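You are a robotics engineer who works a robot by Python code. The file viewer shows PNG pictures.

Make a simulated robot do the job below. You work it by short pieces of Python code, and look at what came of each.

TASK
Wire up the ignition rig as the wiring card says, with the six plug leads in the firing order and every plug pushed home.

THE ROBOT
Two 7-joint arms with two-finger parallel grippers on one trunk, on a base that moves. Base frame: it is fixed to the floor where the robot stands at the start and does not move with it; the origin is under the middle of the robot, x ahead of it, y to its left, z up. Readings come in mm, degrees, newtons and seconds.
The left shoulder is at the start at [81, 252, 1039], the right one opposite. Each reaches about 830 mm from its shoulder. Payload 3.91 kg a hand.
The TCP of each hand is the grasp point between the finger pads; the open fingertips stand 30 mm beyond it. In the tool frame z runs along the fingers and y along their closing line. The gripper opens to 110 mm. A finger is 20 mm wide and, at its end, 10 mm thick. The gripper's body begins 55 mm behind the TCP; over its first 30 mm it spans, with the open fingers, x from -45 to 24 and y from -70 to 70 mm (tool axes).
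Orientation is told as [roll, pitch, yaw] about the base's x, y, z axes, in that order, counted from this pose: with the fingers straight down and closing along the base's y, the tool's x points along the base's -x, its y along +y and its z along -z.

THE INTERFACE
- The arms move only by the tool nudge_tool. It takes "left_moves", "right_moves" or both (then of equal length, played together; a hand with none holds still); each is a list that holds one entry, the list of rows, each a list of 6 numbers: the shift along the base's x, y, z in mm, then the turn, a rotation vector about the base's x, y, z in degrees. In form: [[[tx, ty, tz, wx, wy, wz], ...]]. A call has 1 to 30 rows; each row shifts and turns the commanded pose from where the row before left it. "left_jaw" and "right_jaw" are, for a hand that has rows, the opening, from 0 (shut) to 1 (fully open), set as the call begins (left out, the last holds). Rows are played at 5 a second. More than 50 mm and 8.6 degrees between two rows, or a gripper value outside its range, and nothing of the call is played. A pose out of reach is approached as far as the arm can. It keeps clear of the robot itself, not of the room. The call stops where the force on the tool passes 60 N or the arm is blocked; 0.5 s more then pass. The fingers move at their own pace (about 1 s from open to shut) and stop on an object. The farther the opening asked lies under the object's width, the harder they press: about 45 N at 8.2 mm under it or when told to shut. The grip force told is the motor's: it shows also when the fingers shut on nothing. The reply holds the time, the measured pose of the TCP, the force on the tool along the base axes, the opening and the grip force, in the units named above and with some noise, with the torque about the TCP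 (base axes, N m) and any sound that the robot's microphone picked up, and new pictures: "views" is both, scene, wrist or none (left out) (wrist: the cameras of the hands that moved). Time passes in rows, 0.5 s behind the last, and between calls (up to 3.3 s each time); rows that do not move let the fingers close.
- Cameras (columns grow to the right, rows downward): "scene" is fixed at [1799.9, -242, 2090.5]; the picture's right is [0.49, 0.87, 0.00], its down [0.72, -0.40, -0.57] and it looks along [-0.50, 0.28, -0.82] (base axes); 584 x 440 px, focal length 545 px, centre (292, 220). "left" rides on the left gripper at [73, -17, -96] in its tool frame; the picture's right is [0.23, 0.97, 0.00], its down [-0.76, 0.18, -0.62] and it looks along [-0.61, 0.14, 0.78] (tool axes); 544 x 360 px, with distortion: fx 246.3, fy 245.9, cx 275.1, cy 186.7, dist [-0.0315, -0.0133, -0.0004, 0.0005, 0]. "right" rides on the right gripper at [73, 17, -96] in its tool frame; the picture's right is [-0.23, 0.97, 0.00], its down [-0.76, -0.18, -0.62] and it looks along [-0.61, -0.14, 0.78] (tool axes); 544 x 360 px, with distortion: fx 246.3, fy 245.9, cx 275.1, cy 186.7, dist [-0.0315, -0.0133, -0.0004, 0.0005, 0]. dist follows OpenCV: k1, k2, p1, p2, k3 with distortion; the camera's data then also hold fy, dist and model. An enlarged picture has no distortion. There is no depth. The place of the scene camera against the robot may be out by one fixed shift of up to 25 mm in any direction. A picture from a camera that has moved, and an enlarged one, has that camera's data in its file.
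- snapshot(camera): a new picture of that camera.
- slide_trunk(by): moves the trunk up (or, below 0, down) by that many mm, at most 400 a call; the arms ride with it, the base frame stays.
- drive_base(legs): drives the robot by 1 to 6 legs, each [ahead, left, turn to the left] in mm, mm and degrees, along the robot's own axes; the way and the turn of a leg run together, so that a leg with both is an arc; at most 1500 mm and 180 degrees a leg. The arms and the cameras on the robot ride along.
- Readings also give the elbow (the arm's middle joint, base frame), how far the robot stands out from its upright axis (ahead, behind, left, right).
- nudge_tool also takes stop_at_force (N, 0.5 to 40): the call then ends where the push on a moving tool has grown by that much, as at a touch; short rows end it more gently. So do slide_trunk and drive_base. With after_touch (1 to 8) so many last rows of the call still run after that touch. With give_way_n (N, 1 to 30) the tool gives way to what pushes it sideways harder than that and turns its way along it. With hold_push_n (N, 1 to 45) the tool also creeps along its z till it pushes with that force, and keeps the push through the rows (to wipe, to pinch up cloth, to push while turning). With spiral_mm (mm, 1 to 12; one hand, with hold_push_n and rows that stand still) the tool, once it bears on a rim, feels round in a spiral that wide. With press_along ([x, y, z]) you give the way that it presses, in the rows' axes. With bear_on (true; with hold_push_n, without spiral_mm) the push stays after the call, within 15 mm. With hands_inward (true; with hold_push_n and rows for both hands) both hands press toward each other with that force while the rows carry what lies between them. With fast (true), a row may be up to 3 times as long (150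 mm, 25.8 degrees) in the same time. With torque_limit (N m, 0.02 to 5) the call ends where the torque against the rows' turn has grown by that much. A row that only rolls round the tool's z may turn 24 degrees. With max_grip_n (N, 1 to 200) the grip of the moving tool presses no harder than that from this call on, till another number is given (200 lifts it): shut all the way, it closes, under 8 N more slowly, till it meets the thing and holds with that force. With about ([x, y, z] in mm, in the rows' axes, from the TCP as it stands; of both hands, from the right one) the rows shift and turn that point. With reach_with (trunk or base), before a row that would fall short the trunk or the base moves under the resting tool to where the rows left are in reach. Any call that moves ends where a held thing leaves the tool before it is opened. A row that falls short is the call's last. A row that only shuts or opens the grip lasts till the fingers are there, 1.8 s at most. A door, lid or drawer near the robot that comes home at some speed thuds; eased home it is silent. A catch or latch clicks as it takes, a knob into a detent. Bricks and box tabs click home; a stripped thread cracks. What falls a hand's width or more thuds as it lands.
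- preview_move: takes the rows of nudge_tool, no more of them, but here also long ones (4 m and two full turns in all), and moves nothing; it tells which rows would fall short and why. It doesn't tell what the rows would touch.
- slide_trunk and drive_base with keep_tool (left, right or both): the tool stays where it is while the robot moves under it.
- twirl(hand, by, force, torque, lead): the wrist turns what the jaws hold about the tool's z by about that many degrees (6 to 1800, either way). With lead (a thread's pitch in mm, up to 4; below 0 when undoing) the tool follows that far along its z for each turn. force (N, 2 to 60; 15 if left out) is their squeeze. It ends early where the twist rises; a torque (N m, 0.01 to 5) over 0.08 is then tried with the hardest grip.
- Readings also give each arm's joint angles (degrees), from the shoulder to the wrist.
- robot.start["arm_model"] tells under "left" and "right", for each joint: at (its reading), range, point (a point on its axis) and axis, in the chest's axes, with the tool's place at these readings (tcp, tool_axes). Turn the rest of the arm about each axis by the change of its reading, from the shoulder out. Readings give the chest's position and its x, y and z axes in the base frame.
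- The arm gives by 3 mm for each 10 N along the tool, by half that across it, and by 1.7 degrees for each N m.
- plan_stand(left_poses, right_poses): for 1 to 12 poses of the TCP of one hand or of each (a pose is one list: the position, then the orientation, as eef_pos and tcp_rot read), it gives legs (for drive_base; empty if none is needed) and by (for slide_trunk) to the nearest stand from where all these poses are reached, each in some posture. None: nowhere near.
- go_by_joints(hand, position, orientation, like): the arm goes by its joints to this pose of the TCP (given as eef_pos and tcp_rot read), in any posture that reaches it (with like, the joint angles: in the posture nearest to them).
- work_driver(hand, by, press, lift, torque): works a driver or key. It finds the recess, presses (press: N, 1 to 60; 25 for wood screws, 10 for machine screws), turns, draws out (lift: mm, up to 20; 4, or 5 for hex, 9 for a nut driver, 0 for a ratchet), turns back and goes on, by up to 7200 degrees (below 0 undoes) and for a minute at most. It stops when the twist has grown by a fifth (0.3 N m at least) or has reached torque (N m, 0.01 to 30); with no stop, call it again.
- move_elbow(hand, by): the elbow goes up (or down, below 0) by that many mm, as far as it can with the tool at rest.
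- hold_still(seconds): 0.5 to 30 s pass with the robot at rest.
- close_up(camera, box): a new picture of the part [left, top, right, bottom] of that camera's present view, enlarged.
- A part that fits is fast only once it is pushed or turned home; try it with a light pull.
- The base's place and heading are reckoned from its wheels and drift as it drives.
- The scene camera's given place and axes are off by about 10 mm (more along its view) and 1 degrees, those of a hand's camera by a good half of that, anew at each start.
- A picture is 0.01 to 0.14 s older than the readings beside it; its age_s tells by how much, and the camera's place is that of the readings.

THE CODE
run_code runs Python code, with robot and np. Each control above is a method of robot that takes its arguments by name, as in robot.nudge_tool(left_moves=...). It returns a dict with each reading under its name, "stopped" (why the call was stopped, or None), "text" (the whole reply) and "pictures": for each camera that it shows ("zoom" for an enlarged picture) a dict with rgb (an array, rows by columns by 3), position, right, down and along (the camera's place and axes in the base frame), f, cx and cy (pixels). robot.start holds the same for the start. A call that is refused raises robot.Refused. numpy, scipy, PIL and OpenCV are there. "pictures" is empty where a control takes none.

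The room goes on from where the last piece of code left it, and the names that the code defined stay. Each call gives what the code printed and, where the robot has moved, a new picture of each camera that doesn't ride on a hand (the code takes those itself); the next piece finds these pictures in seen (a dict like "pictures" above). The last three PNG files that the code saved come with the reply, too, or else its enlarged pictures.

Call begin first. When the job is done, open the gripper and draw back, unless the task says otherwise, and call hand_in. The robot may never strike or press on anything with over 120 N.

Request:
begin()

```text
The code runs in /workdir/runs/start0.
clock: 0.0
left_eef_pos: [549.9, 273.7, 956.2]
left_tcp_rot: [0.0, 0.0, 0.0]
left_force: [0.6, 0.0, -0.7]
left_ft_torque: [-0.01, -0.01, 0.01]
left_finger_gap: 109.8
left_grasp_force: 0.0
left_joint angles: [115.7, 43.4, -59.6, 93.9, 85.5, -115.2, 47.9]
left_elbow: [340.4, 465.4, 1018.9]
right_eef_pos: [329.3, -159.0, 1029.8]
right_tcp_rot: [0.0, -0.1, 0.0]
right_force: [0.1, 0.3, 0.1]
right_ft_torque: [-0.05, -0.01, -0.02]
right_finger_gap: 110.1
right_grasp_force: 0.1
right_joint angles: [127.6, 36.4, -54.7, 130.9, -60.8, 115.2, -77.8]
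right_elbow: [361.0, -432.1, 1077.8]
trunk travel left (down, up): [-300.0, 214.0]
robot x, y, heading: [0.7, -0.7, -0.1]
stands out: [602.0, 316.0, 542.0, 506.0]
chest position: [65.0, -1.0, 1050.4]
chest axes: [[0.8328, 0.0, -0.5536], [0.0, 1.0, 0.0], [0.5536, 0.0, 0.8328]]
at 0 s; pictures: scene
```

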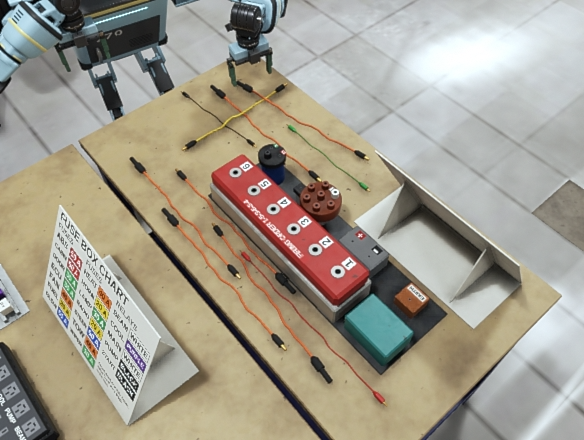

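```python
print(robot.start.keys())
from PIL import Image
def save(p,name,scale=1):
    im=Image.fromarray(np.array(p['rgb'] if isinstance(p,dict) else p).astype(np.uint8))
    if scale!=1: im=im.resize((int(im.width*scale),int(im.height*scale)),Image.LANCZOS)
    im.save(name)
l=robot.snapshot(camera='left'); r=robot.snapshot(camera='right')
print(l['text'])
print({k:v for k,v in l['pictures']['left'].items() if k!='rgb'})
save(l['pictures']['left'],'l.png',2); save(r['pictures']['right'],'r.png',2)
z=robot.close_up(camera='scene',box=[110,50,470,420])
print({k:(v if k!='rgb' else np.array(v).shape) for k,v in z['pictures']['zoom'].items()})
save(z['pictures']['zoom'],'z.png')
print(robot.start['arm_model'])
```

```text
dict_keys(['stopped', 'text', 'clock', 'left_eef_pos', 'left_tcp_rot', 'left_force', 'left_ft_torque', 'left_finger_gap', 'left_grasp_force', 'left_joint angles', 'left_elbow', 'right_eef_pos', 'right_tcp_rot', 'right_force', 'right_ft_torque', 'right_finger_gap', 'right_grasp_force', 'right_joint angles', 'right_elbow', 'trunk travel left (down, up)', 'robot x, y, heading', 'stands out', 'chest position', 'chest axes', 'pictures', 'arm_model'])
taken
{'position': array([ 477.7,  256.6, 1051.2]), 'right': array([-0.227 ,  0.9739,  0.0019]), 'down': array([0.7614, 0.1763, 0.6238]), 'along': array([ 0.6071,  0.143 , -0.7816]), 'f': 246.3, 'cx': 275.1, 'cy': 186.7, 'fy': 245.9, 'dist': array([-0.0315, -0.0133, -0.0004,  0.0005,  0.    ]), 'model': 'radial', 'age_s': 0.039}
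{'position': array([1799.9, -242. , 2090.5]), 'right': array([0.4869, 0.8735, 0.    ]), 'down': array([ 0.7196, -0.4011, -0.5668]), 'along': array([-0.4951,  0.276 , -0.8238]), 'f': 648.5, 'cx': 294.4, 'cy': 202.2, 'age_s': 0.076, 'rgb': (440, 584, 3)}
{'left': {'at': [115.65, 43.41, -59.59, 93.87, 85.45, -115.17, 47.92], 'range': [[-66.0, 170.0], [-23.0, 147.0], [-147.0, 147.0], [2.0, 144.0], [-164.0, 164.0], [-115.0, 115.0], [-172.0, 172.0]], 'point': [[20.0, 182.0, 0.0], [20.0, 252.0, 0.0], [85.4, 320.6, 31.4], [247.4, 461.9, 126.1], [294.2, 415.2, 204.7], [350.6, 274.9, 348.9], [381.1, 274.9, 303.1]], 'axis': [[0.0, -1.0, 0.0], [-0.4329, 0.0, 0.9014], [-0.6549, -0.6872, -0.3145], [0.6869, -0.3677, -0.6268], [-0.2702, 0.6714, -0.6901], [-0.618, -0.6705, -0.4104], [-0.5533, 0.0001, 0.833]], 'slides': [False, False, False, False, False, False, False], 'tcp': [455.8, 274.9, 190.6], 'tool_axes': [[-0.833, -0.0005, -0.5533], [-0.0004, 1.0, -0.0004], [0.5533, -0.0001, -0.833]]}, 'right': {'at': [127.59, 36.36, -54.66, 130.9, -60.8, 115.16, -77.77], 'range': [[-66.0, 170.0], [-23.0, 147.0], [-147.0, 147.0], [2.0, 144.0], [-164.0, 164.0], [-115.0, 115.0], [-172.0, 172.0]], 'point': [[20.0, -182.0, 0.0], [20.0, -252.0, 0.0], [83.7, -311.2, 49.1], [233.3, -429.6, 186.1], [209.5, -343.1, 236.4], [127.0, -158.3, 288.1], [157.5, -158.3, 242.3]], 'axis': [[0.0, -1.0, 0.0], [0.61, 0.0, -0.7924], [0.6381, -0.5928, 0.4913], [-0.7693, -0.4658, 0.4372], [-0.3949, 0.8847, 0.2477], [-0.8137, -0.2116, -0.5413], [0.5539, -0.0003, -0.8326]], 'slides': [False, False, False, False, False, False, False], 'tcp': [232.3, -158.4, 129.9], 'tool_axes': [[-0.8326, 0.0002, -0.5539], [0.0003, 1.0, -0.0001], [0.5539, -0.0003, -0.8326]]}}
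at 0 s; pictures: l.png, r.png, z.png
```

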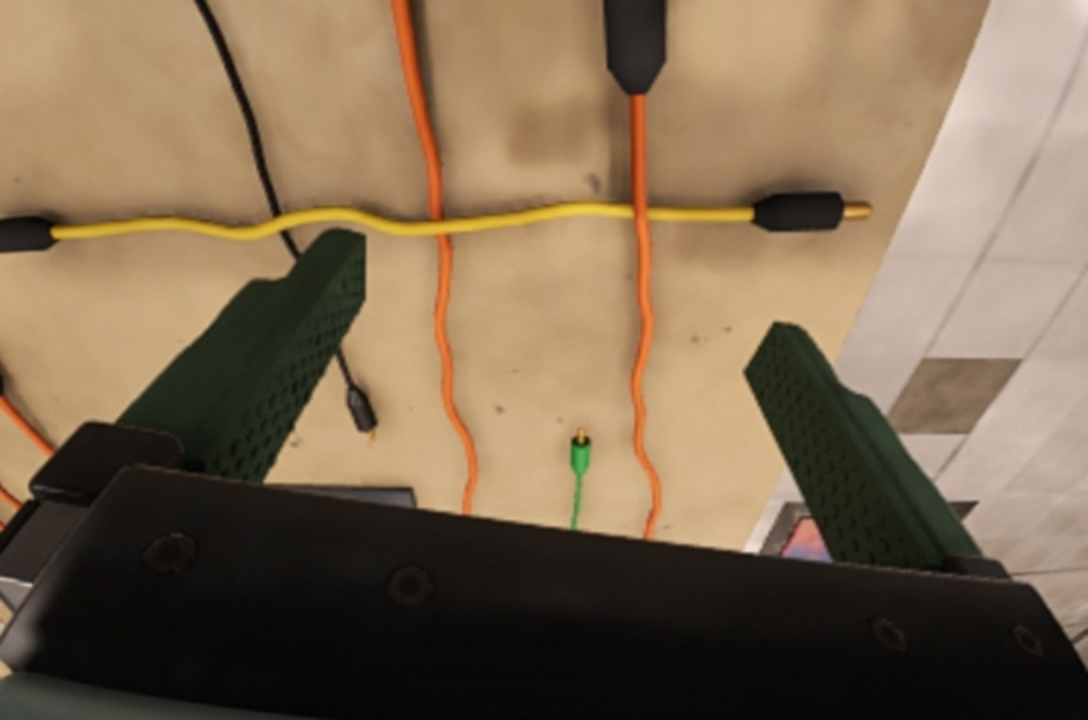

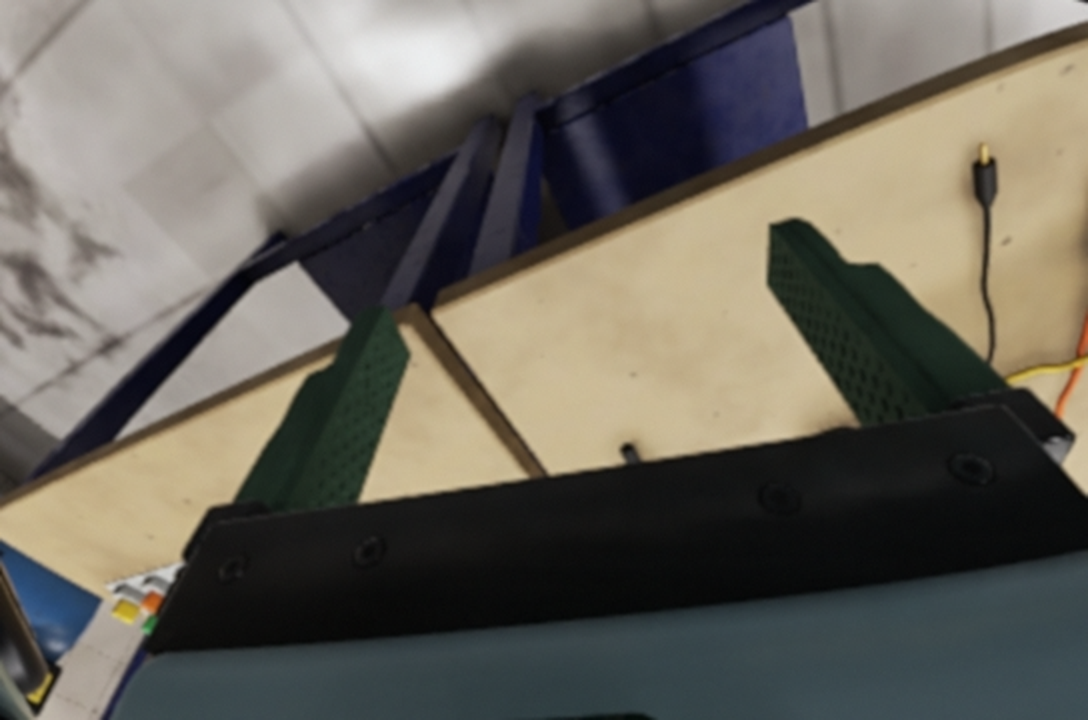

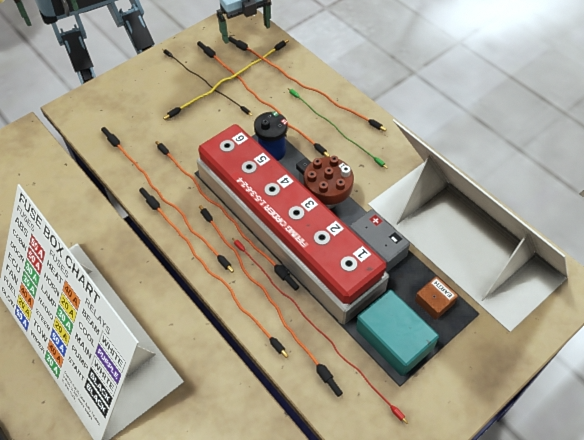

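```python
for i,b in enumerate([[240,130,360,230],[200,140,400,320],[330,210,460,380]]):
    z=robot.close_up(camera='scene',box=b)
    save(z['pictures']['zoom'],f'z{i}.png',1.6)
```

```text
at 0 s; pictures: z0.png, z1.png, z2.png
```

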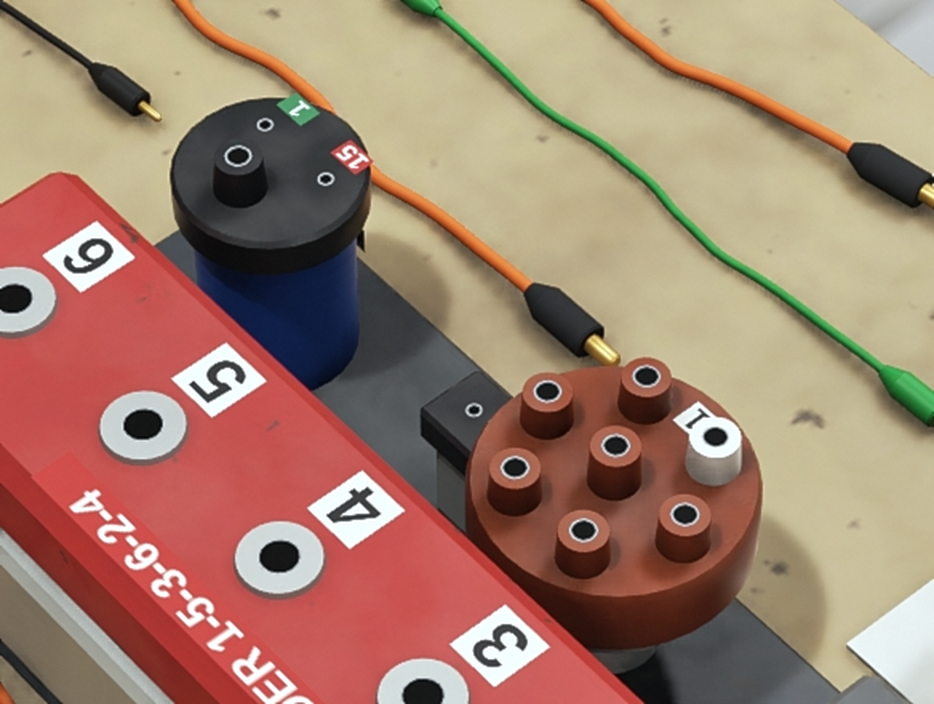

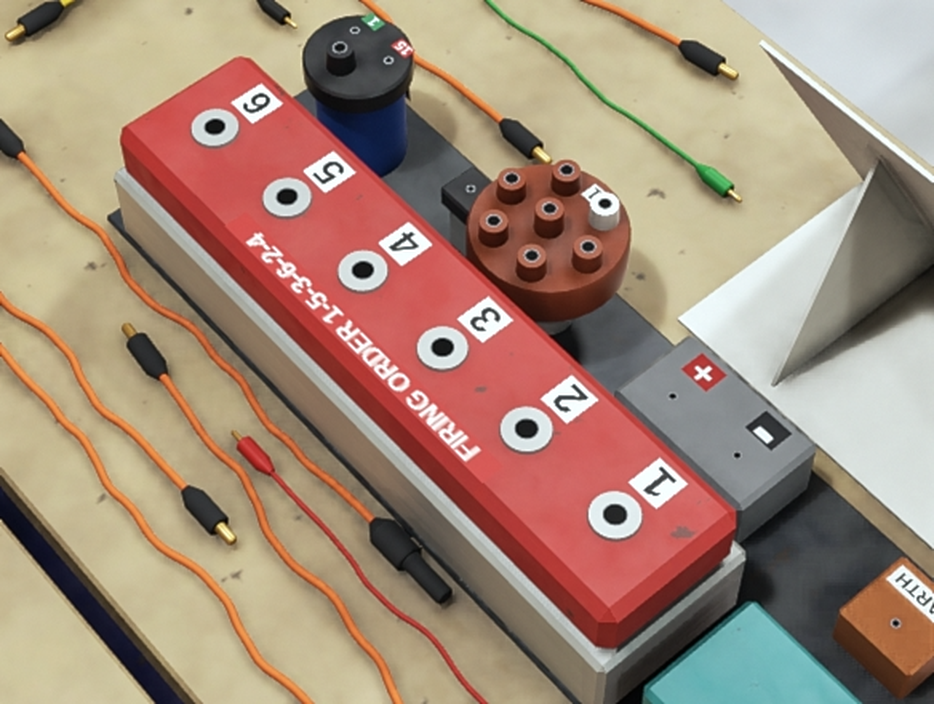

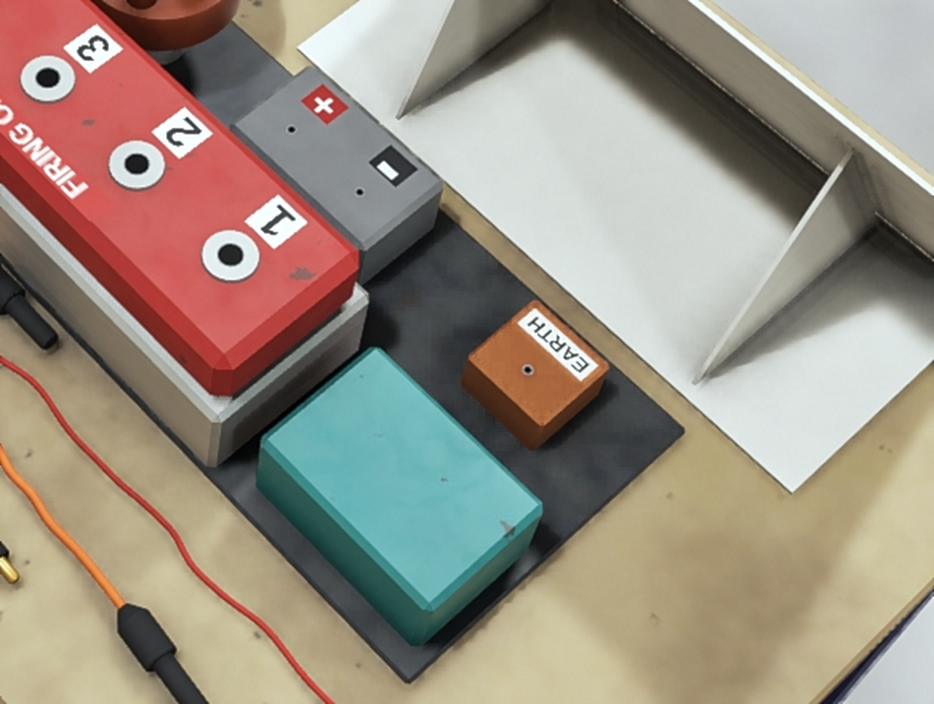

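```python
import cv2
from scipy.spatial.transform import Rotation as Rot
np.set_printoptions(precision=1,suppress=True,linewidth=150)
def ray(p,u,v):
    f=p['f']; fy=p.get('fy',f)
    if 'dist' in p and p['dist'] is not None:
        K=np.array([[f,0,p['cx']],[0,fy,p['cy']],[0,0,1]],float)
        x,y=cv2.undistortPoints(np.array([[[u,v]]],float),K,np.array(p['dist'],float))[0,0]
    else: x,y=(u-p['cx'])/f,(v-p['cy'])/fy
    d=np.array(p['along'])+x*np.array(p['right'])+y*np.array(p['down'])
    return np.array(p['position'],float),d/np.linalg.norm(d)
def onz(p,u,v,z):
    o,d=ray(p,u,v); return o+d*(z-o[2])/d[2]
def tri(rays):
    A=np.zeros((3,3));b=np.zeros(3)
    for o,d in rays:
        M=np.eye(3)-np.outer(d,d);A+=M;b+=M@o
    X=np.linalg.solve(A,b)
    return X,[round(float(np.linalg.norm(np.cross(X-o,d))),1) for o,d in rays]
def proj(p,X):
    X=np.array(X,float)-np.array(p['position'])
    c=np.array([X@np.array(p['right']),X@np.array(p['down']),X@np.array(p['along'])])
    f=p['f']; fy=p.get('fy',f); x,y=c[0]/c[2],c[1]/c[2]
    if 'dist' in p and p['dist'] is not None:
        k1,k2,p1,p2,k3=p['dist']; r2=x*x+y*y; s=1+k1*r2+k2*r2*r2+k3*r2**3
        x,y=x*s+2*p1*x*y+p2*(r2+2*x*x),y*s+p1*(r2+2*y*y)+2*p2*x*y
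    return np.array([p['cx']+f*x,p['cy']+fy*y])
S0=robot.start['pictures']['scene']; L0=l['pictures']['left'];R0=r['pictures']['right']
print(tri([ray(S0,286,85),ray(L0,435,105)]))
print(tri([ray(S0,254,146),ray(L0,186,218)]))
print(tri([ray(S0,287,124),ray(L0,291,216)]))
print(tri([ray(S0,182,92),ray(R0,492,73)]))
save(S0,'s.png',2)
```

```text
(array([526.8, 441.4, 805.6]), [3.6, 3.6])
(array([735.6, 205. , 824.7]), [10.0, 10.0])
(array([704.3, 340.8, 821. ]), [9.9, 9.9])
(array([387.7, 113.6, 806.7]), [5.1, 5.1])
at 0 s; pictures: s.png
```

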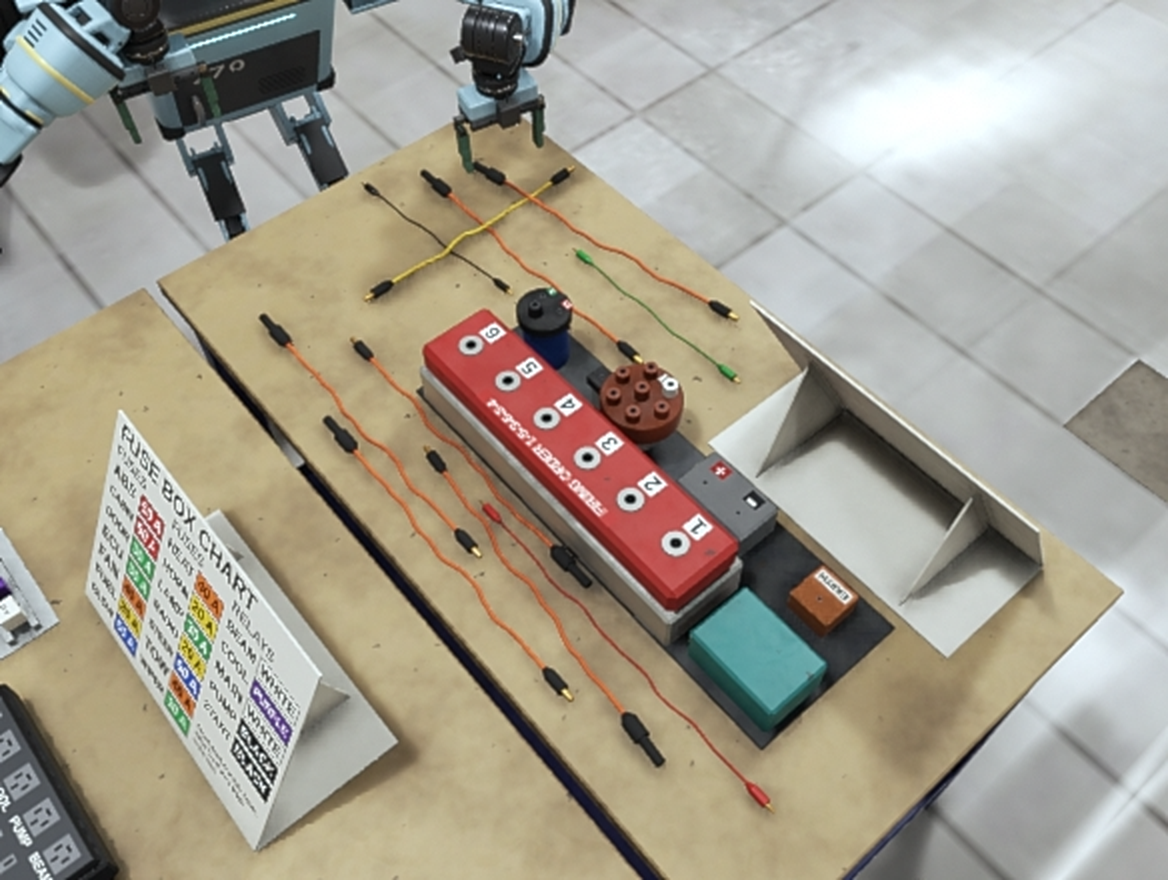

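```python
def S(u,v,z=800): return onz(S0,u/2,v/2,z)
for n,(u,v,z) in dict(t1=(160,285,800),t2=(520,100,800),t3=(1122,592,800),t4=(845,880,800),t5=(640,880,800),t2a=(145,290,800),
  card_a=(710,442,800),card_b=(948,655,800),card_c=(1042,565,800),card_top1=(752,303,1000),card_top2=(1040,530,1000),
  plate1=(764,747,805),plate2=(893,628,805),plate3=(418,392,805),cyl1=(676,542,900),cyl6=(471,344,900),dist=(642,390,920),coil=(535,308,920),earth=(819,599,830),
  fuse1=(258,848,800),fuse2=(398,742,800),fuse3=(218,512,800)).items(): print(n,S(u,v,z))
print(robot.start['text'])
```

```text
t1 [ 434.1 -253.4  800. ]
t2 [308.3 455.5 800. ]
t3 [1578.8  688.5  800. ]
t4 [1691.6  154.3  800. ]
t5 [1579.4  -47.   800. ]
t2a [ 433.  -277.3  800. ]
card_a [1115.4  346.5  800. ]
card_b [1536.7  431.8  800. ]
card_c [1497.6  624.6  800. ]
card_top1 [1060.2  425.8 1000. ]
card_top2 [1509.1  519.7 1000. ]
plate1 [1522.5  159.7  805. ]
plate2 [1474.7  391.8  805. ]
plate3 [833.   16.6 805. ]
cyl1 [1274.8  181.9  900. ]
cyl6 [863.3  97.7 900. ]
dist [1063.1  258.   920. ]
coil [863.7 200.2 920. ]
earth [1403.1  322.2  830. ]
fuse1 [1337.1 -410.3  800. ]
fuse2 [1301.3 -220.9  800. ]
fuse3 [ 884.4 -307.3  800. ]
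clock: 0.0
left_eef_pos: [549.9, 273.7, 956.2]
left_tcp_rot: [0.0, 0.0, 0.0]
left_force: [0.6, 0.0, -0.7]
left_ft_torque: [-0.01, -0.01, 0.01]
left_finger_gap: 109.8
left_grasp_force: 0.0
left_joint angles: [115.7, 43.4, -59.6, 93.9, 85.5, -115.2, 47.9]
left_elbow: [340.4, 465.4, 1018.9]
right_eef_pos: [329.3, -159.0, 1029.8]
right_tcp_rot: [0.0, -0.1, 0.0]
right_force: [0.1, 0.3, 0.1]
right_ft_torque: [-0.05, -0.01, -0.02]
right_finger_gap: 110.1
right_grasp_force: 0.1
right_joint angles: [127.6, 36.4, -54.7, 130.9, -60.8, 115.2, -77.8]
right_elbow: [361.0, -432.1, 1077.8]
trunk travel left (down, up): [-300.0, 214.0]
robot x, y, heading: [0.7, -0.7, -0.1]
stands out: [602.0, 316.0, 542.0, 506.0]
chest position: [65.0, -1.0, 1050.4]
chest axes: [[0.8328, 0.0, -0.5536], [0.0, 1.0, 0.0], [0.5536, 0.0, 0.8328]]
at 0 s; pictures: none, as the robot has not moved
```

```python
import time
RB=np.diag([-1.,1,-1])
def rpy2R(rpy): return Rot.from_euler('xyz',rpy,degrees=True).as_matrix()@RB
def R2rpy(R): return Rot.from_matrix(R@RB.T).as_euler('xyz',degrees=True)
AM=robot.start['arm_model']
def fk_chest(h,q,full=False):
    m=AM[h]; R=np.eye(3); t=np.zeros(3); pts=[];axs=[]
    for i in range(7):
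        a=np.array(m['axis'][i]);a=a/np.linalg.norm(a);p=np.array(m['point'][i])
        pts.append(R@p+t);axs.append(R@a)
        Ri=Rot.from_rotvec(a*np.radians(q[i]-m['at'][i])).as_matrix()
        t=R@(p-Ri@p)+t; R=R@Ri
    T=R@np.array(m['tcp'])+t; Rt=R@np.array(m['tool_axes']).T
    return (T,Rt,np.array(pts),np.array(axs)) if full else (T,Rt)
st=robot.start
C=np.array(st['chest axes']).T; c0=np.array(st['chest position'])
for h in ['left','right']:
    T,Rt,P,A=fk_chest(h,st[h+'_joint angles'],True)
    print(h,C@T+c0,R2rpy(C@Rt)); print((P@C.T+c0))
    T,Rt,P,A=fk_chest(h,[0,0,0,0,0,0,0],True); print(T);print(np.round(Rt,2));print(P);print(np.round(A,2))
for uv in [(584,0),(400,0),(584,300),(584,440),(300,0),(380,150)]: print(uv,onz(S0,*uv,0))
```

```text
left [549.9 273.7 957.2] [-0.  0. -0.]
[[  81.7  181.  1039.3]
 [  81.7  251.  1039.3]
 [ 153.5  319.6 1029.3]
 [ 340.9  460.9 1018.7]
 [ 423.3  414.1 1058.3]
 [ 549.9  273.7 1147.2]
 [ 550.   273.7 1092.2]]
[  20.1  252.  -830.1]
[[-1. -0. -0.]
 [-0.  1.  0.]
 [ 0.  0. -1.]]
[[  20.   182.     0. ]
 [  20.   252.     0. ]
 [  20.   252.   -99.8]
 [  50.   252.  -332.8]
 [  20.1  252.  -431.1]
 [  20.1  251.9 -640. ]
 [  20.1  252.  -695. ]]
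[[ 0. -1.  0.]
 [ 1.  0.  0.]
 [-0.  0.  1.]
 [-0. -1.  0.]
 [ 0. -0.  1.]
 [ 0. -1. -0.]
 [ 0. -0.  1.]]
right [ 330.5 -159.7 1029.9] [-0.1 -0.  -0. ]
[[  81.7 -183.  1039.3]
 [  81.7 -253.  1039.3]
 [ 161.8 -312.3 1045. ]
 [ 362.2 -430.8 1076.3]
 [ 370.3 -344.3 1131.3]
 [ 330.4 -159.4 1219.9]
 [ 330.4 -159.5 1164.9]]
[  20.1 -252.  -830.1]
[[-1.  0.  0.]
 [ 0.  1.  0.]
 [-0.  0. -1.]]
[[  20.  -182.     0. ]
 [  20.  -252.     0. ]
 [  20.  -252.   -99.9]
 [  50.  -251.9 -332.8]
 [  20.  -251.9 -431.2]
 [  20.1 -251.9 -640.1]
 [  20.1 -251.9 -695.1]]
[[ 0. -1.  0.]
 [-1.  0.  0.]
 [ 0.  0. -1.]
 [ 0. -1. -0.]
 [ 0.  0. -1.]
 [-0. -1. -0.]
 [ 0.  0. -1.]]
(584, 0) [ -43.  2938.4    0. ]
(400, 0) [-620.  1903.3    0. ]
(584, 300) [1502.9 1336.5    0. ]
(584, 440) [1910.8  913.8    0. ]
(300, 0) [-933.6 1340.7    0. ]
(380, 150) [ 383.4 1061.8    0. ]
at 0 s; pictures: none, as the robot has not moved
```

```python
ST=dict(robot.start)
def upd(r):
    for k,v in r.items():
        if k not in('pictures',): ST[k]=v
    return r
def pose(h): return np.array(ST[h+'_eef_pos'],float),rpy2R(ST[h+'_tcp_rot'])
def rows_to(p0,R0_,p1,R1,step=40,astep=7.5,n=None):
    d=np.array(p1,float)-p0; w=Rot.from_matrix(R1@R0_.T).as_rotvec(degrees=True)
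    if n is None: n=max(1,int(np.ceil(max(np.linalg.norm(d)/step,np.linalg.norm(w)/astep))))
    return [[float(x) for x in np.r_[d/n,w/n]] for _ in range(n)]
def brief(h,r=None):
    r=r or ST
    print(h,'pos',np.array(r[h+'_eef_pos']),'rot',np.array(r[h+'_tcp_rot']),'F',np.array(r[h+'_force']),'gap',r[h+'_finger_gap'],'g',r[h+'_grasp_force'],'q',np.round(r[h+'_joint angles']),'stop',r.get('stopped'))
def nudge(h,rows,jaw=None,**kw):
    r=None
    for i in range(0,len(rows),30):
        a={h+'_moves':[rows[i:i+30]]}
        if jaw is not None: a[h+'_jaw']=jaw
        r=upd(robot.nudge_tool(**a,**kw))
        if r['stopped']: break
    return r
def move(h,p=None,R=None,jaw=None,step=40,astep=7.5,quiet=False,**kw):
    p0,Ra=pose(h)
    p=p0 if p is None else np.array(p,float); R=Ra if R is None else R
    r=nudge(h,rows_to(p0,Ra,p,R,step,astep),jaw,**kw)
    if not quiet: brief(h,r)
    return r
def snap(c): return robot.snapshot(camera=c)['pictures'][c]
def zoom(c,b): return robot.close_up(camera=c,box=[int(round(x)) for x in b])['pictures']['zoom']
def Rz(a): return Rot.from_euler('z',a,degrees=True).as_matrix()
def Ry(a): return Rot.from_euler('y',a,degrees=True).as_matrix()
def Rx(a): return Rot.from_euler('x',a,degrees=True).as_matrix()
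r=upd(robot.slide_trunk(by=190)); print(r['text'])
p,R=pose('left')
R1=Rz(70)@Ry(-75)@RB
print(robot.preview_move(left_moves=[rows_to(p,R,[450,560,1200],R1)])['text'])
```

```text
clock: 2.9
left_eef_pos: [549.4, 275.3, 1143.8]
left_tcp_rot: [-0.3, 0.1, -0.1]
left_force: [-0.5, 0.1, -0.1]
left_ft_torque: [-0.01, 0.0, 0.01]
left_finger_gap: 109.8
left_grasp_force: 0.1
left_joint angles: [95.2, 35.6, -57.9, 78.2, 77.1, -114.9, 37.9]
left_elbow: [309.5, 424.9, 1212.0]
right_eef_pos: [330.6, -158.8, 1218.1]
right_tcp_rot: [-0.1, 0.1, 0.0]
right_force: [-0.3, 0.6, 0.3]
right_ft_torque: [-0.04, 0.02, 0.0]
right_finger_gap: 110.1
right_grasp_force: 0.0
right_joint angles: [107.1, 37.1, -60.2, 122.0, -68.9, 115.1, -89.6]
right_elbow: [300.5, -432.8, 1270.5]
trunk travel left (down, up): [-490.0, 24.0]
robot x, y, heading: [0.8, -0.7, -0.1]
stands out: [603.0, 280.0, 505.0, 507.0]
chest position: [5.7, -0.2, 1240.6]
chest axes: [[0.9728, 0.0, -0.2316], [0.0, 1.0, -0.0002], [0.2316, 0.0002, 0.9728]]
every row is in reach
at 3 s; pictures: scene
```

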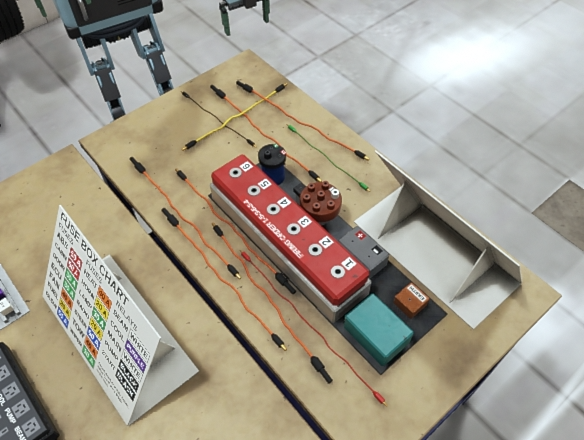

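```python
move('left',[450,620,1200],Rz(50)@Ry(-25)@RB)
a=snap('left'); save(a,'a.png',2)
move('left',[350,650,1200],Rz(100)@Ry(-20)@RB)
b=snap('left'); save(b,'b.png',2)
```

```text
left pos [ 451.   617.2 1201.1] rot [  0.1 -24.9  49.9] F [ 0.5 -0.6  0.6] gap 109.8 g 0.1 q [ 102.   78.  -66.   88.   67. -100.   53.] stop None
left pos [ 349.5  651.6 1200.1] rot [ -0.1 -20.1 100.1] F [-0.6 -0.1 -0.3] gap 109.8 g 0.0 q [ 129.   85.  -96.   90.   71. -115.   96.] stop None
at 10 s; pictures: scene, a.png, b.png
```

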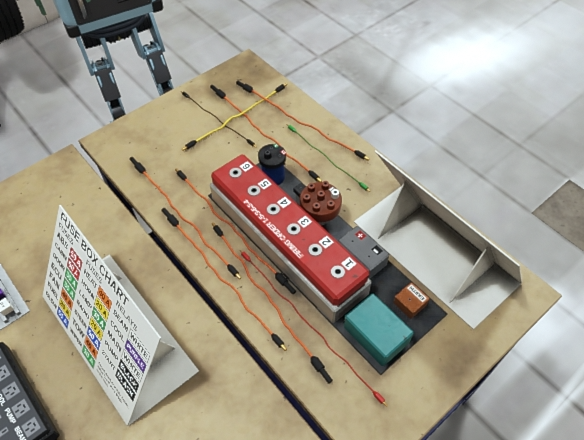

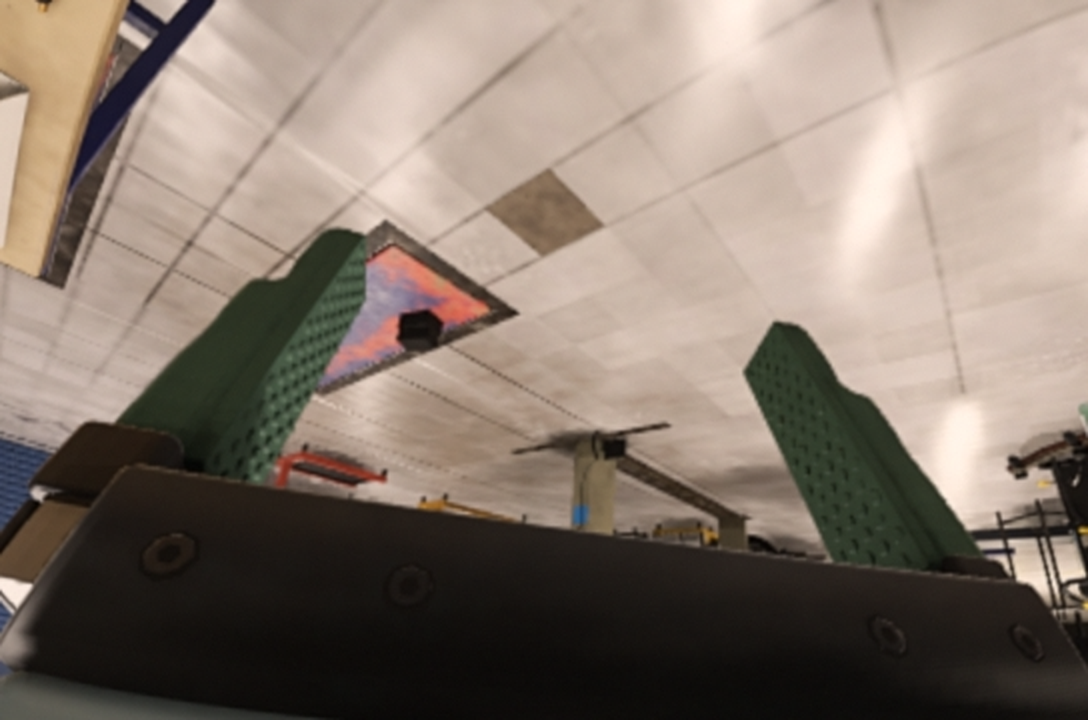

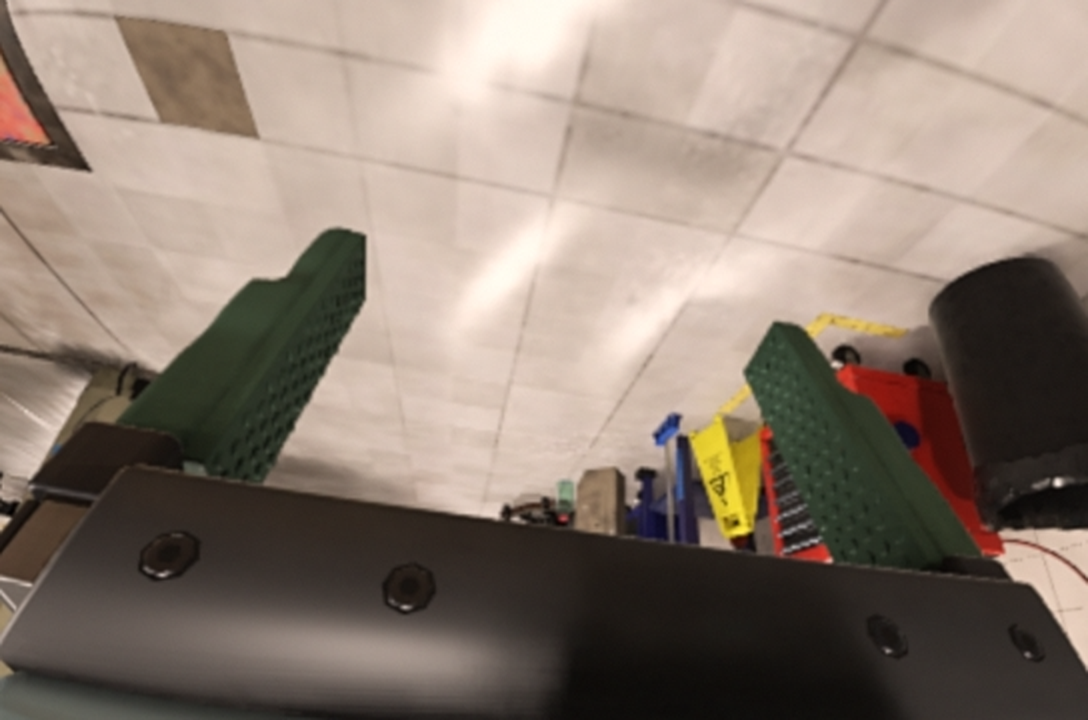

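```python
for uv in [(935,300),(1020,258),(845,345),(915,360)]: print(onz(b,uv[0]/2,uv[1]/2,0))
print(onz(a,420/2,330/2,0),onz(a,385/2,222/2,0))
r=robot.preview_move(left_moves=[rows_to(*pose('left'),[150,700,1150],Rz(170)@Ry(0)@RB)]);print(r['text'])
move('left',[150,700,1150],Rz(170)@Ry(0)@RB)
c=snap('left'); save(c,'c.png',2)
```

```text
[-1355.9  1300.5     0. ]
[-1401.4  1028.3     0. ]
[-1306.9  1656.1     0. ]
[-1652.4  1591.6     0. ]
[2079.6 2017.7    0. ] [1680.4 1372.8    0. ]
left hand would fall short: row 2, 3, 4, 5, 6, 7, 8, 9, 10 (row 2: joint 1, 6 at its end (1 is at the shoulder); short by 17.0 mm and 5.0 degrees; another posture of the arm reaches the last pose; with reach_with the robot looks for a place from which the rows are in reach)
left pos [ 327.   658.5 1198. ] rot [ -1.8 -17.9 109.2] F [-1.2 -0.6  0.9] gap 109.8 g 0.1 q [ 143.   88. -109.   91.   72. -116.  104.] stop None
at 12 s; pictures: scene, c.png
```

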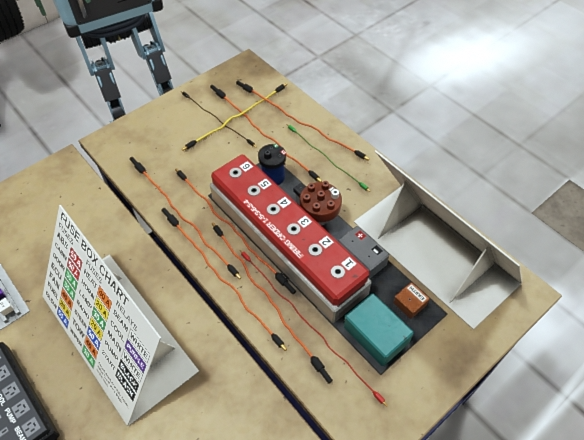

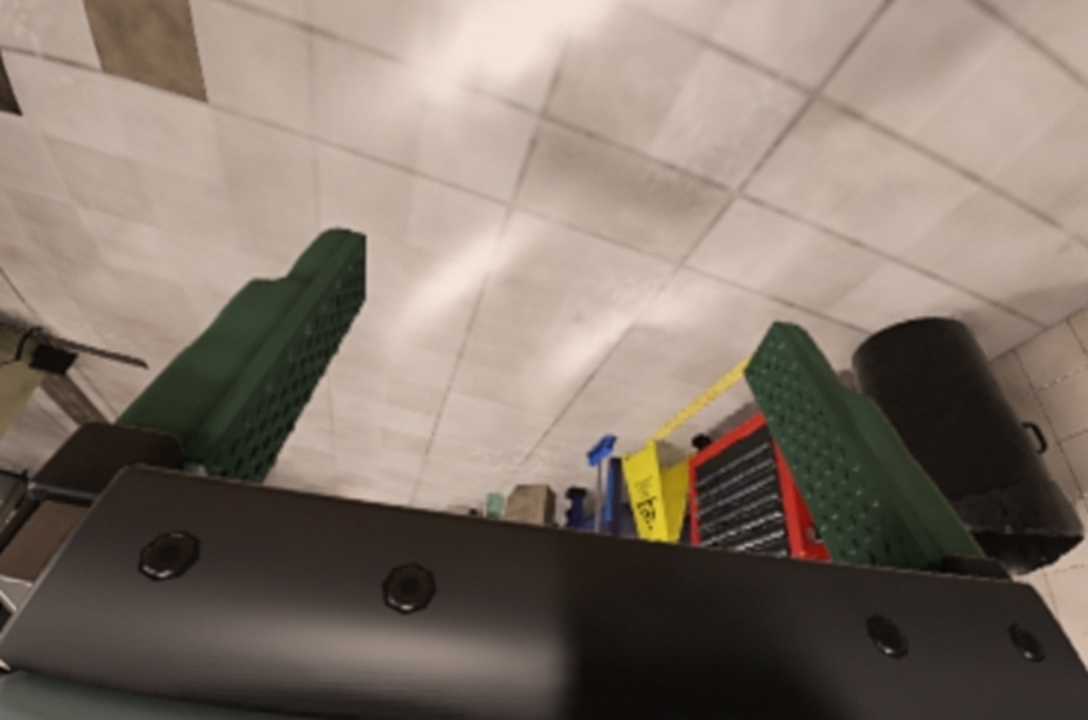

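```python
move('left',[450,560,1200],Rz(40)@Ry(-25)@RB)
move('left',[400,250,1220],Ry(-20)@RB)
r=upd(robot.drive_base(legs=[[-250,0,0],[0,1150,0]])); print(r['text'])
a=snap('left'); save(a,'a.png',2)
```

```text
left pos [ 449.7  561.3 1196.5] rot [  0.5 -25.2  39.9] F [-0.1  0.  -0.5] gap 109.8 g 0.1 q [ 137.   79. -109.   98.   77.  -91.   56.] stop None
left pos [ 399.8  246.5 1220.2] rot [  0.2 -20.2  -0.1] F [ 0.3 -0.2 -0.2] gap 109.8 g 0.1 q [ 140.   57. -103.  125.   99.  -86.   66.] stop None
clock: 27.5
left_eef_pos: [135.4, 1383.7, 1218.6]
left_tcp_rot: [-0.1, -19.9, 0.4]
left_force: [1.0, -0.3, 0.3]
left_ft_torque: [0.01, -0.02, 0.0]
left_finger_gap: 109.8
left_grasp_force: 0.2
left_joint angles: [139.6, 57.4, -102.8, 124.8, 98.9, -86.3, 66.0]
left_elbow: [-82.6, 1649.7, 1360.9]
right_eef_pos: [70.0, 976.2, 1219.0]
right_tcp_rot: [-0.3, -0.2, 0.5]
right_force: [0.3, 0.2, 0.3]
right_ft_torque: [-0.03, -0.03, 0.01]
right_finger_gap: 110.1
right_grasp_force: 0.0
right_joint angles: [105.2, 37.1, -60.4, 121.9, -70.0, 115.1, -90.1]
right_elbow: [41.0, 701.7, 1272.4]
trunk travel left (down, up): [-494.0, 21.0]
robot x, y, heading: [-254.7, 1134.6, 0.7]
stands out: [421.0, 280.0, 586.0, 506.0]
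chest position: [-260.3, 1133.0, 1245.7]
chest axes: [[0.9775, 0.0079, -0.2108], [-0.0083, 1.0, -0.0008], [0.2108, 0.0025, 0.9775]]
at 27 s; pictures: scene, a.png
```

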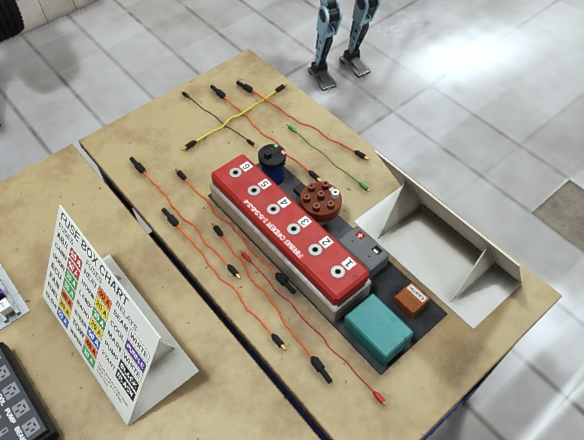

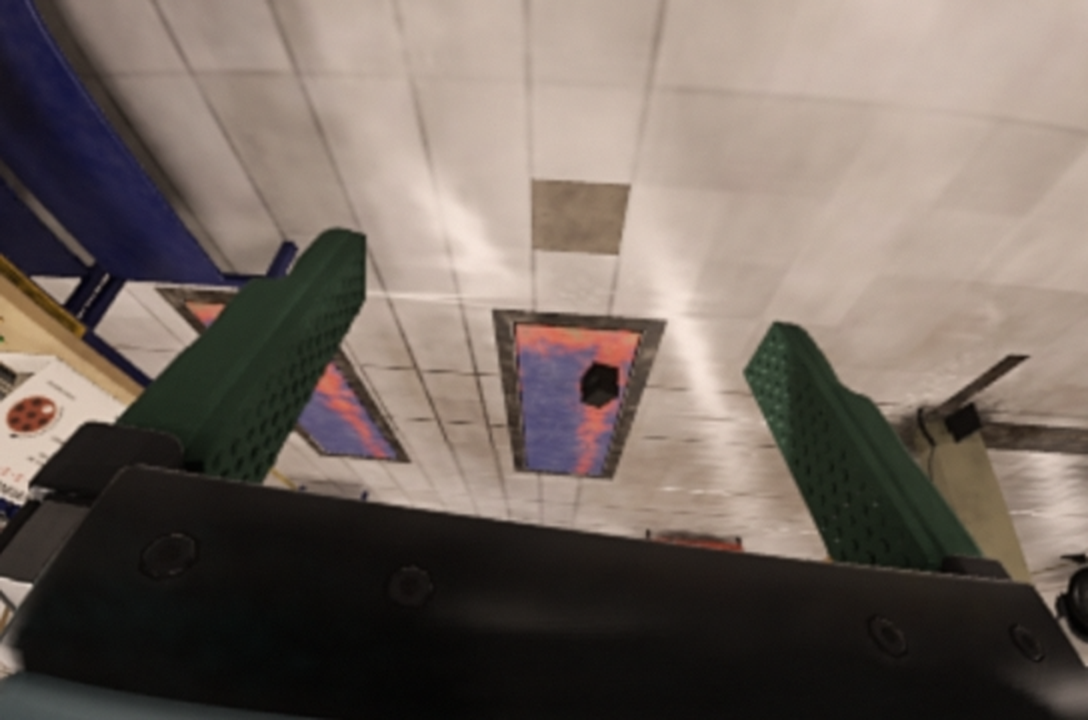

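```python
r=upd(robot.drive_base(legs=[[1250,100,0],[0,0,-80.3]])); print(r['text'])
a=snap('left'); save(a,'a.png',2)
```

```text
clock: 37.2
left_eef_pos: [1323.7, 904.0, 1219.4]
left_tcp_rot: [-0.1, -19.9, -78.8]
left_force: [-0.2, 0.0, -0.6]
left_ft_torque: [-0.05, -0.03, -0.01]
left_finger_gap: 109.8
left_grasp_force: 0.0
left_joint angles: [139.6, 57.4, -102.8, 124.8, 98.9, -86.3, 66.0]
left_elbow: [1546.0, 1163.5, 1355.6]
right_eef_pos: [913.0, 893.7, 1220.0]
right_tcp_rot: [-0.2, -0.1, -78.7]
right_force: [0.1, -0.8, 0.9]
right_ft_torque: [0.0, -0.02, 0.01]
right_finger_gap: 110.1
right_grasp_force: 0.1
right_joint angles: [105.2, 37.1, -60.3, 121.9, -70.0, 115.0, -90.2]
right_elbow: [636.7, 865.7, 1270.4]
trunk travel left (down, up): [-494.0, 21.0]
robot x, y, heading: [1001.5, 1244.4, -79.0]
stands out: [421.0, 280.0, 585.0, 507.0]
chest position: [1004.0, 1246.2, 1247.6]
chest axes: [[0.1893, -0.959, -0.2108], [0.9811, 0.1936, 0.0001], [0.0407, -0.2069, 0.9775]]
at 37 s; pictures: scene, a.png
```

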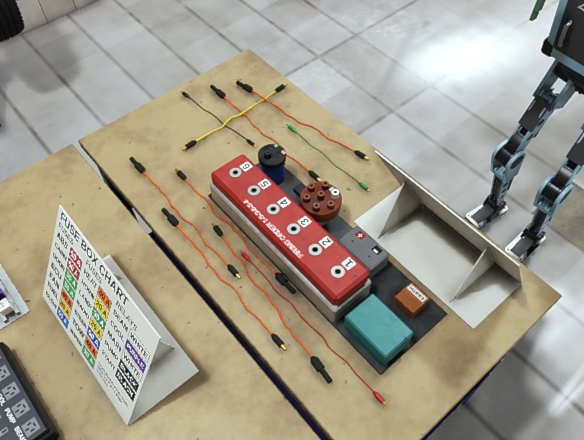

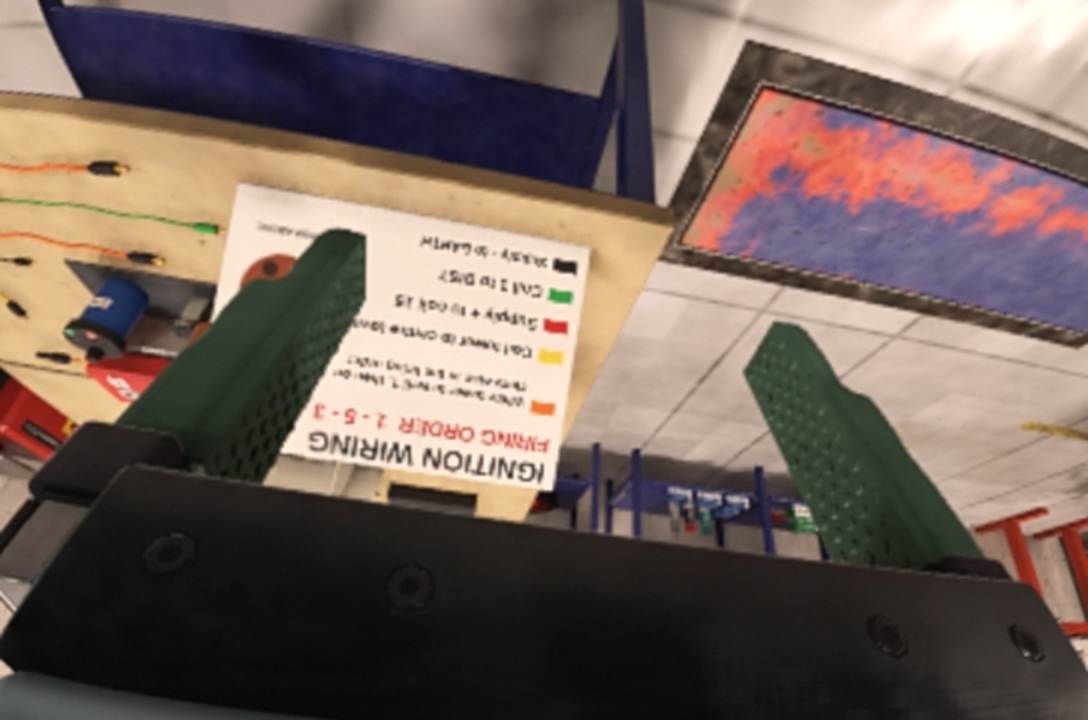

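```python
move('left',[1270,900,1200],Rz(-85)@Ry(-38)@RB)
a=snap('left'); save(np.array(a['rgb'])[::-1,::-1],'a.png',2)
z=zoom('left',[140,10,380,170]); save(np.array(z['rgb'])[::-1,::-1],'z.png',2); print({k:v for k,v in z.items() if k!='rgb'})
```

```text
left pos [1271.5  899.2 1199.6] rot [  0.2 -38.2 -85.2] F [-0.4  0.3 -0.2] gap 109.8 g 0.1 q [ 136.   55. -102.  139.   77.  -78.   80.] stop None
{'position': array([1245.6, 1011.6, 1230.9]), 'right': array([ 1. ,  0.3, -0.1]), 'down': array([ 0.2, -0.2,  1. ]), 'along': array([ 0.2, -0.9, -0.2]), 'f': 527.9, 'cx': 306.8, 'cy': 394.0, 'age_s': 0.048}
at 38 s; pictures: scene, a.png, z.png
```

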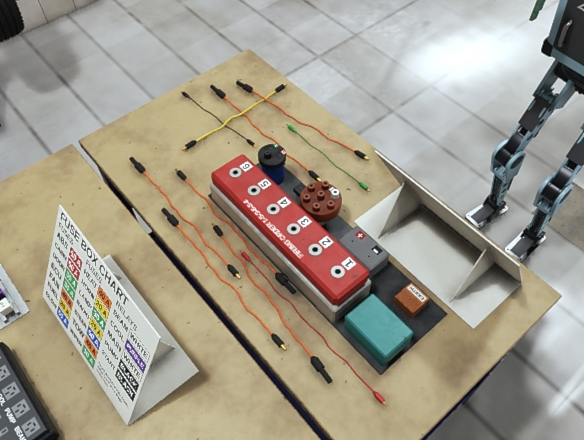

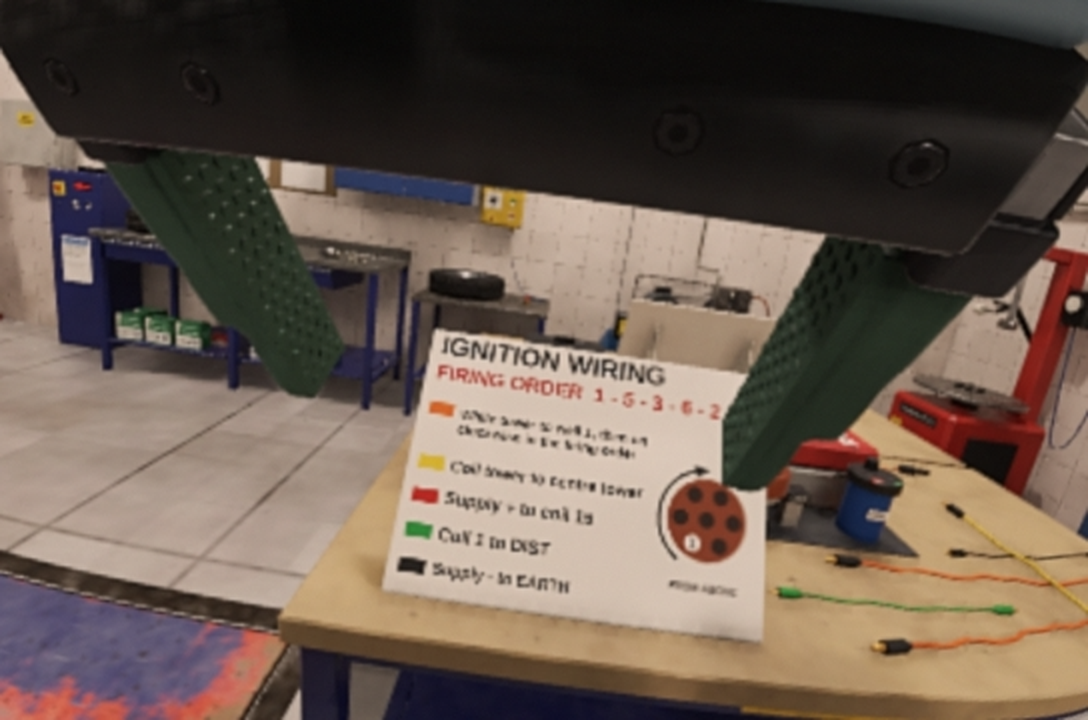

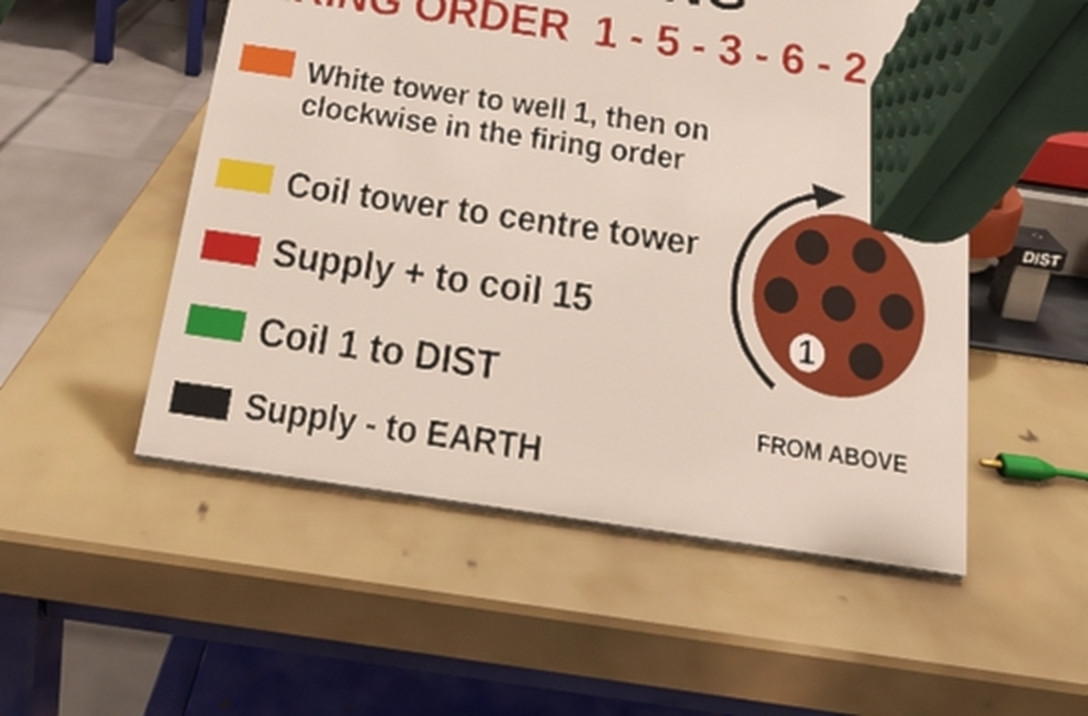

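```python
A1=a
move('left',[1180,880,1200],Rz(-88)@Ry(-45)@RB)
a=snap('left'); save(np.array(a['rgb'])[::-1,::-1],'a.png',2); A2=a
z=zoom('left',[170,10,410,180]); save(np.array(z['rgb'])[::-1,::-1],'z.png',2)
def fl(u,v): return 543.5-u/2,359.5-v/2
print('top left(+x)',tri([ray(A1,*fl(436,331)),ray(S0,1040/2,530/2)]))
print('bot left',tri([ray(A1,*fl(383,589)),ray(S0,1042/2,566/2)]), onz(A1,*fl(383,589),800))
print('bot right',onz(A1,*fl(762,640),800))
print('table corner',tri([ray(A1,*fl(280,615)),ray(S0,1122/2,592/2)]))
```

```text
left pos [1179.8  879.8 1199.8] rot [ -0.5 -44.9 -87.6] F [-0.3 -0.5  0.2] gap 109.8 g 0.1 q [ 134.   36. -102.  137.   68.  -78.   97.] stop None
top left(+x) (array([1520.8,  456.6, 1082.8]), [11.5, 11.5])
bot left (array([1490.3,  604.1,  818.7]), [14.5, 14.5]) [1487.1  580.3  800. ]
bot right [1051.8  476.6  800. ]
table corner (array([1568.8,  671.9,  809.9]), [14.5, 14.5])
at 39 s; pictures: scene, a.png, z.png
```

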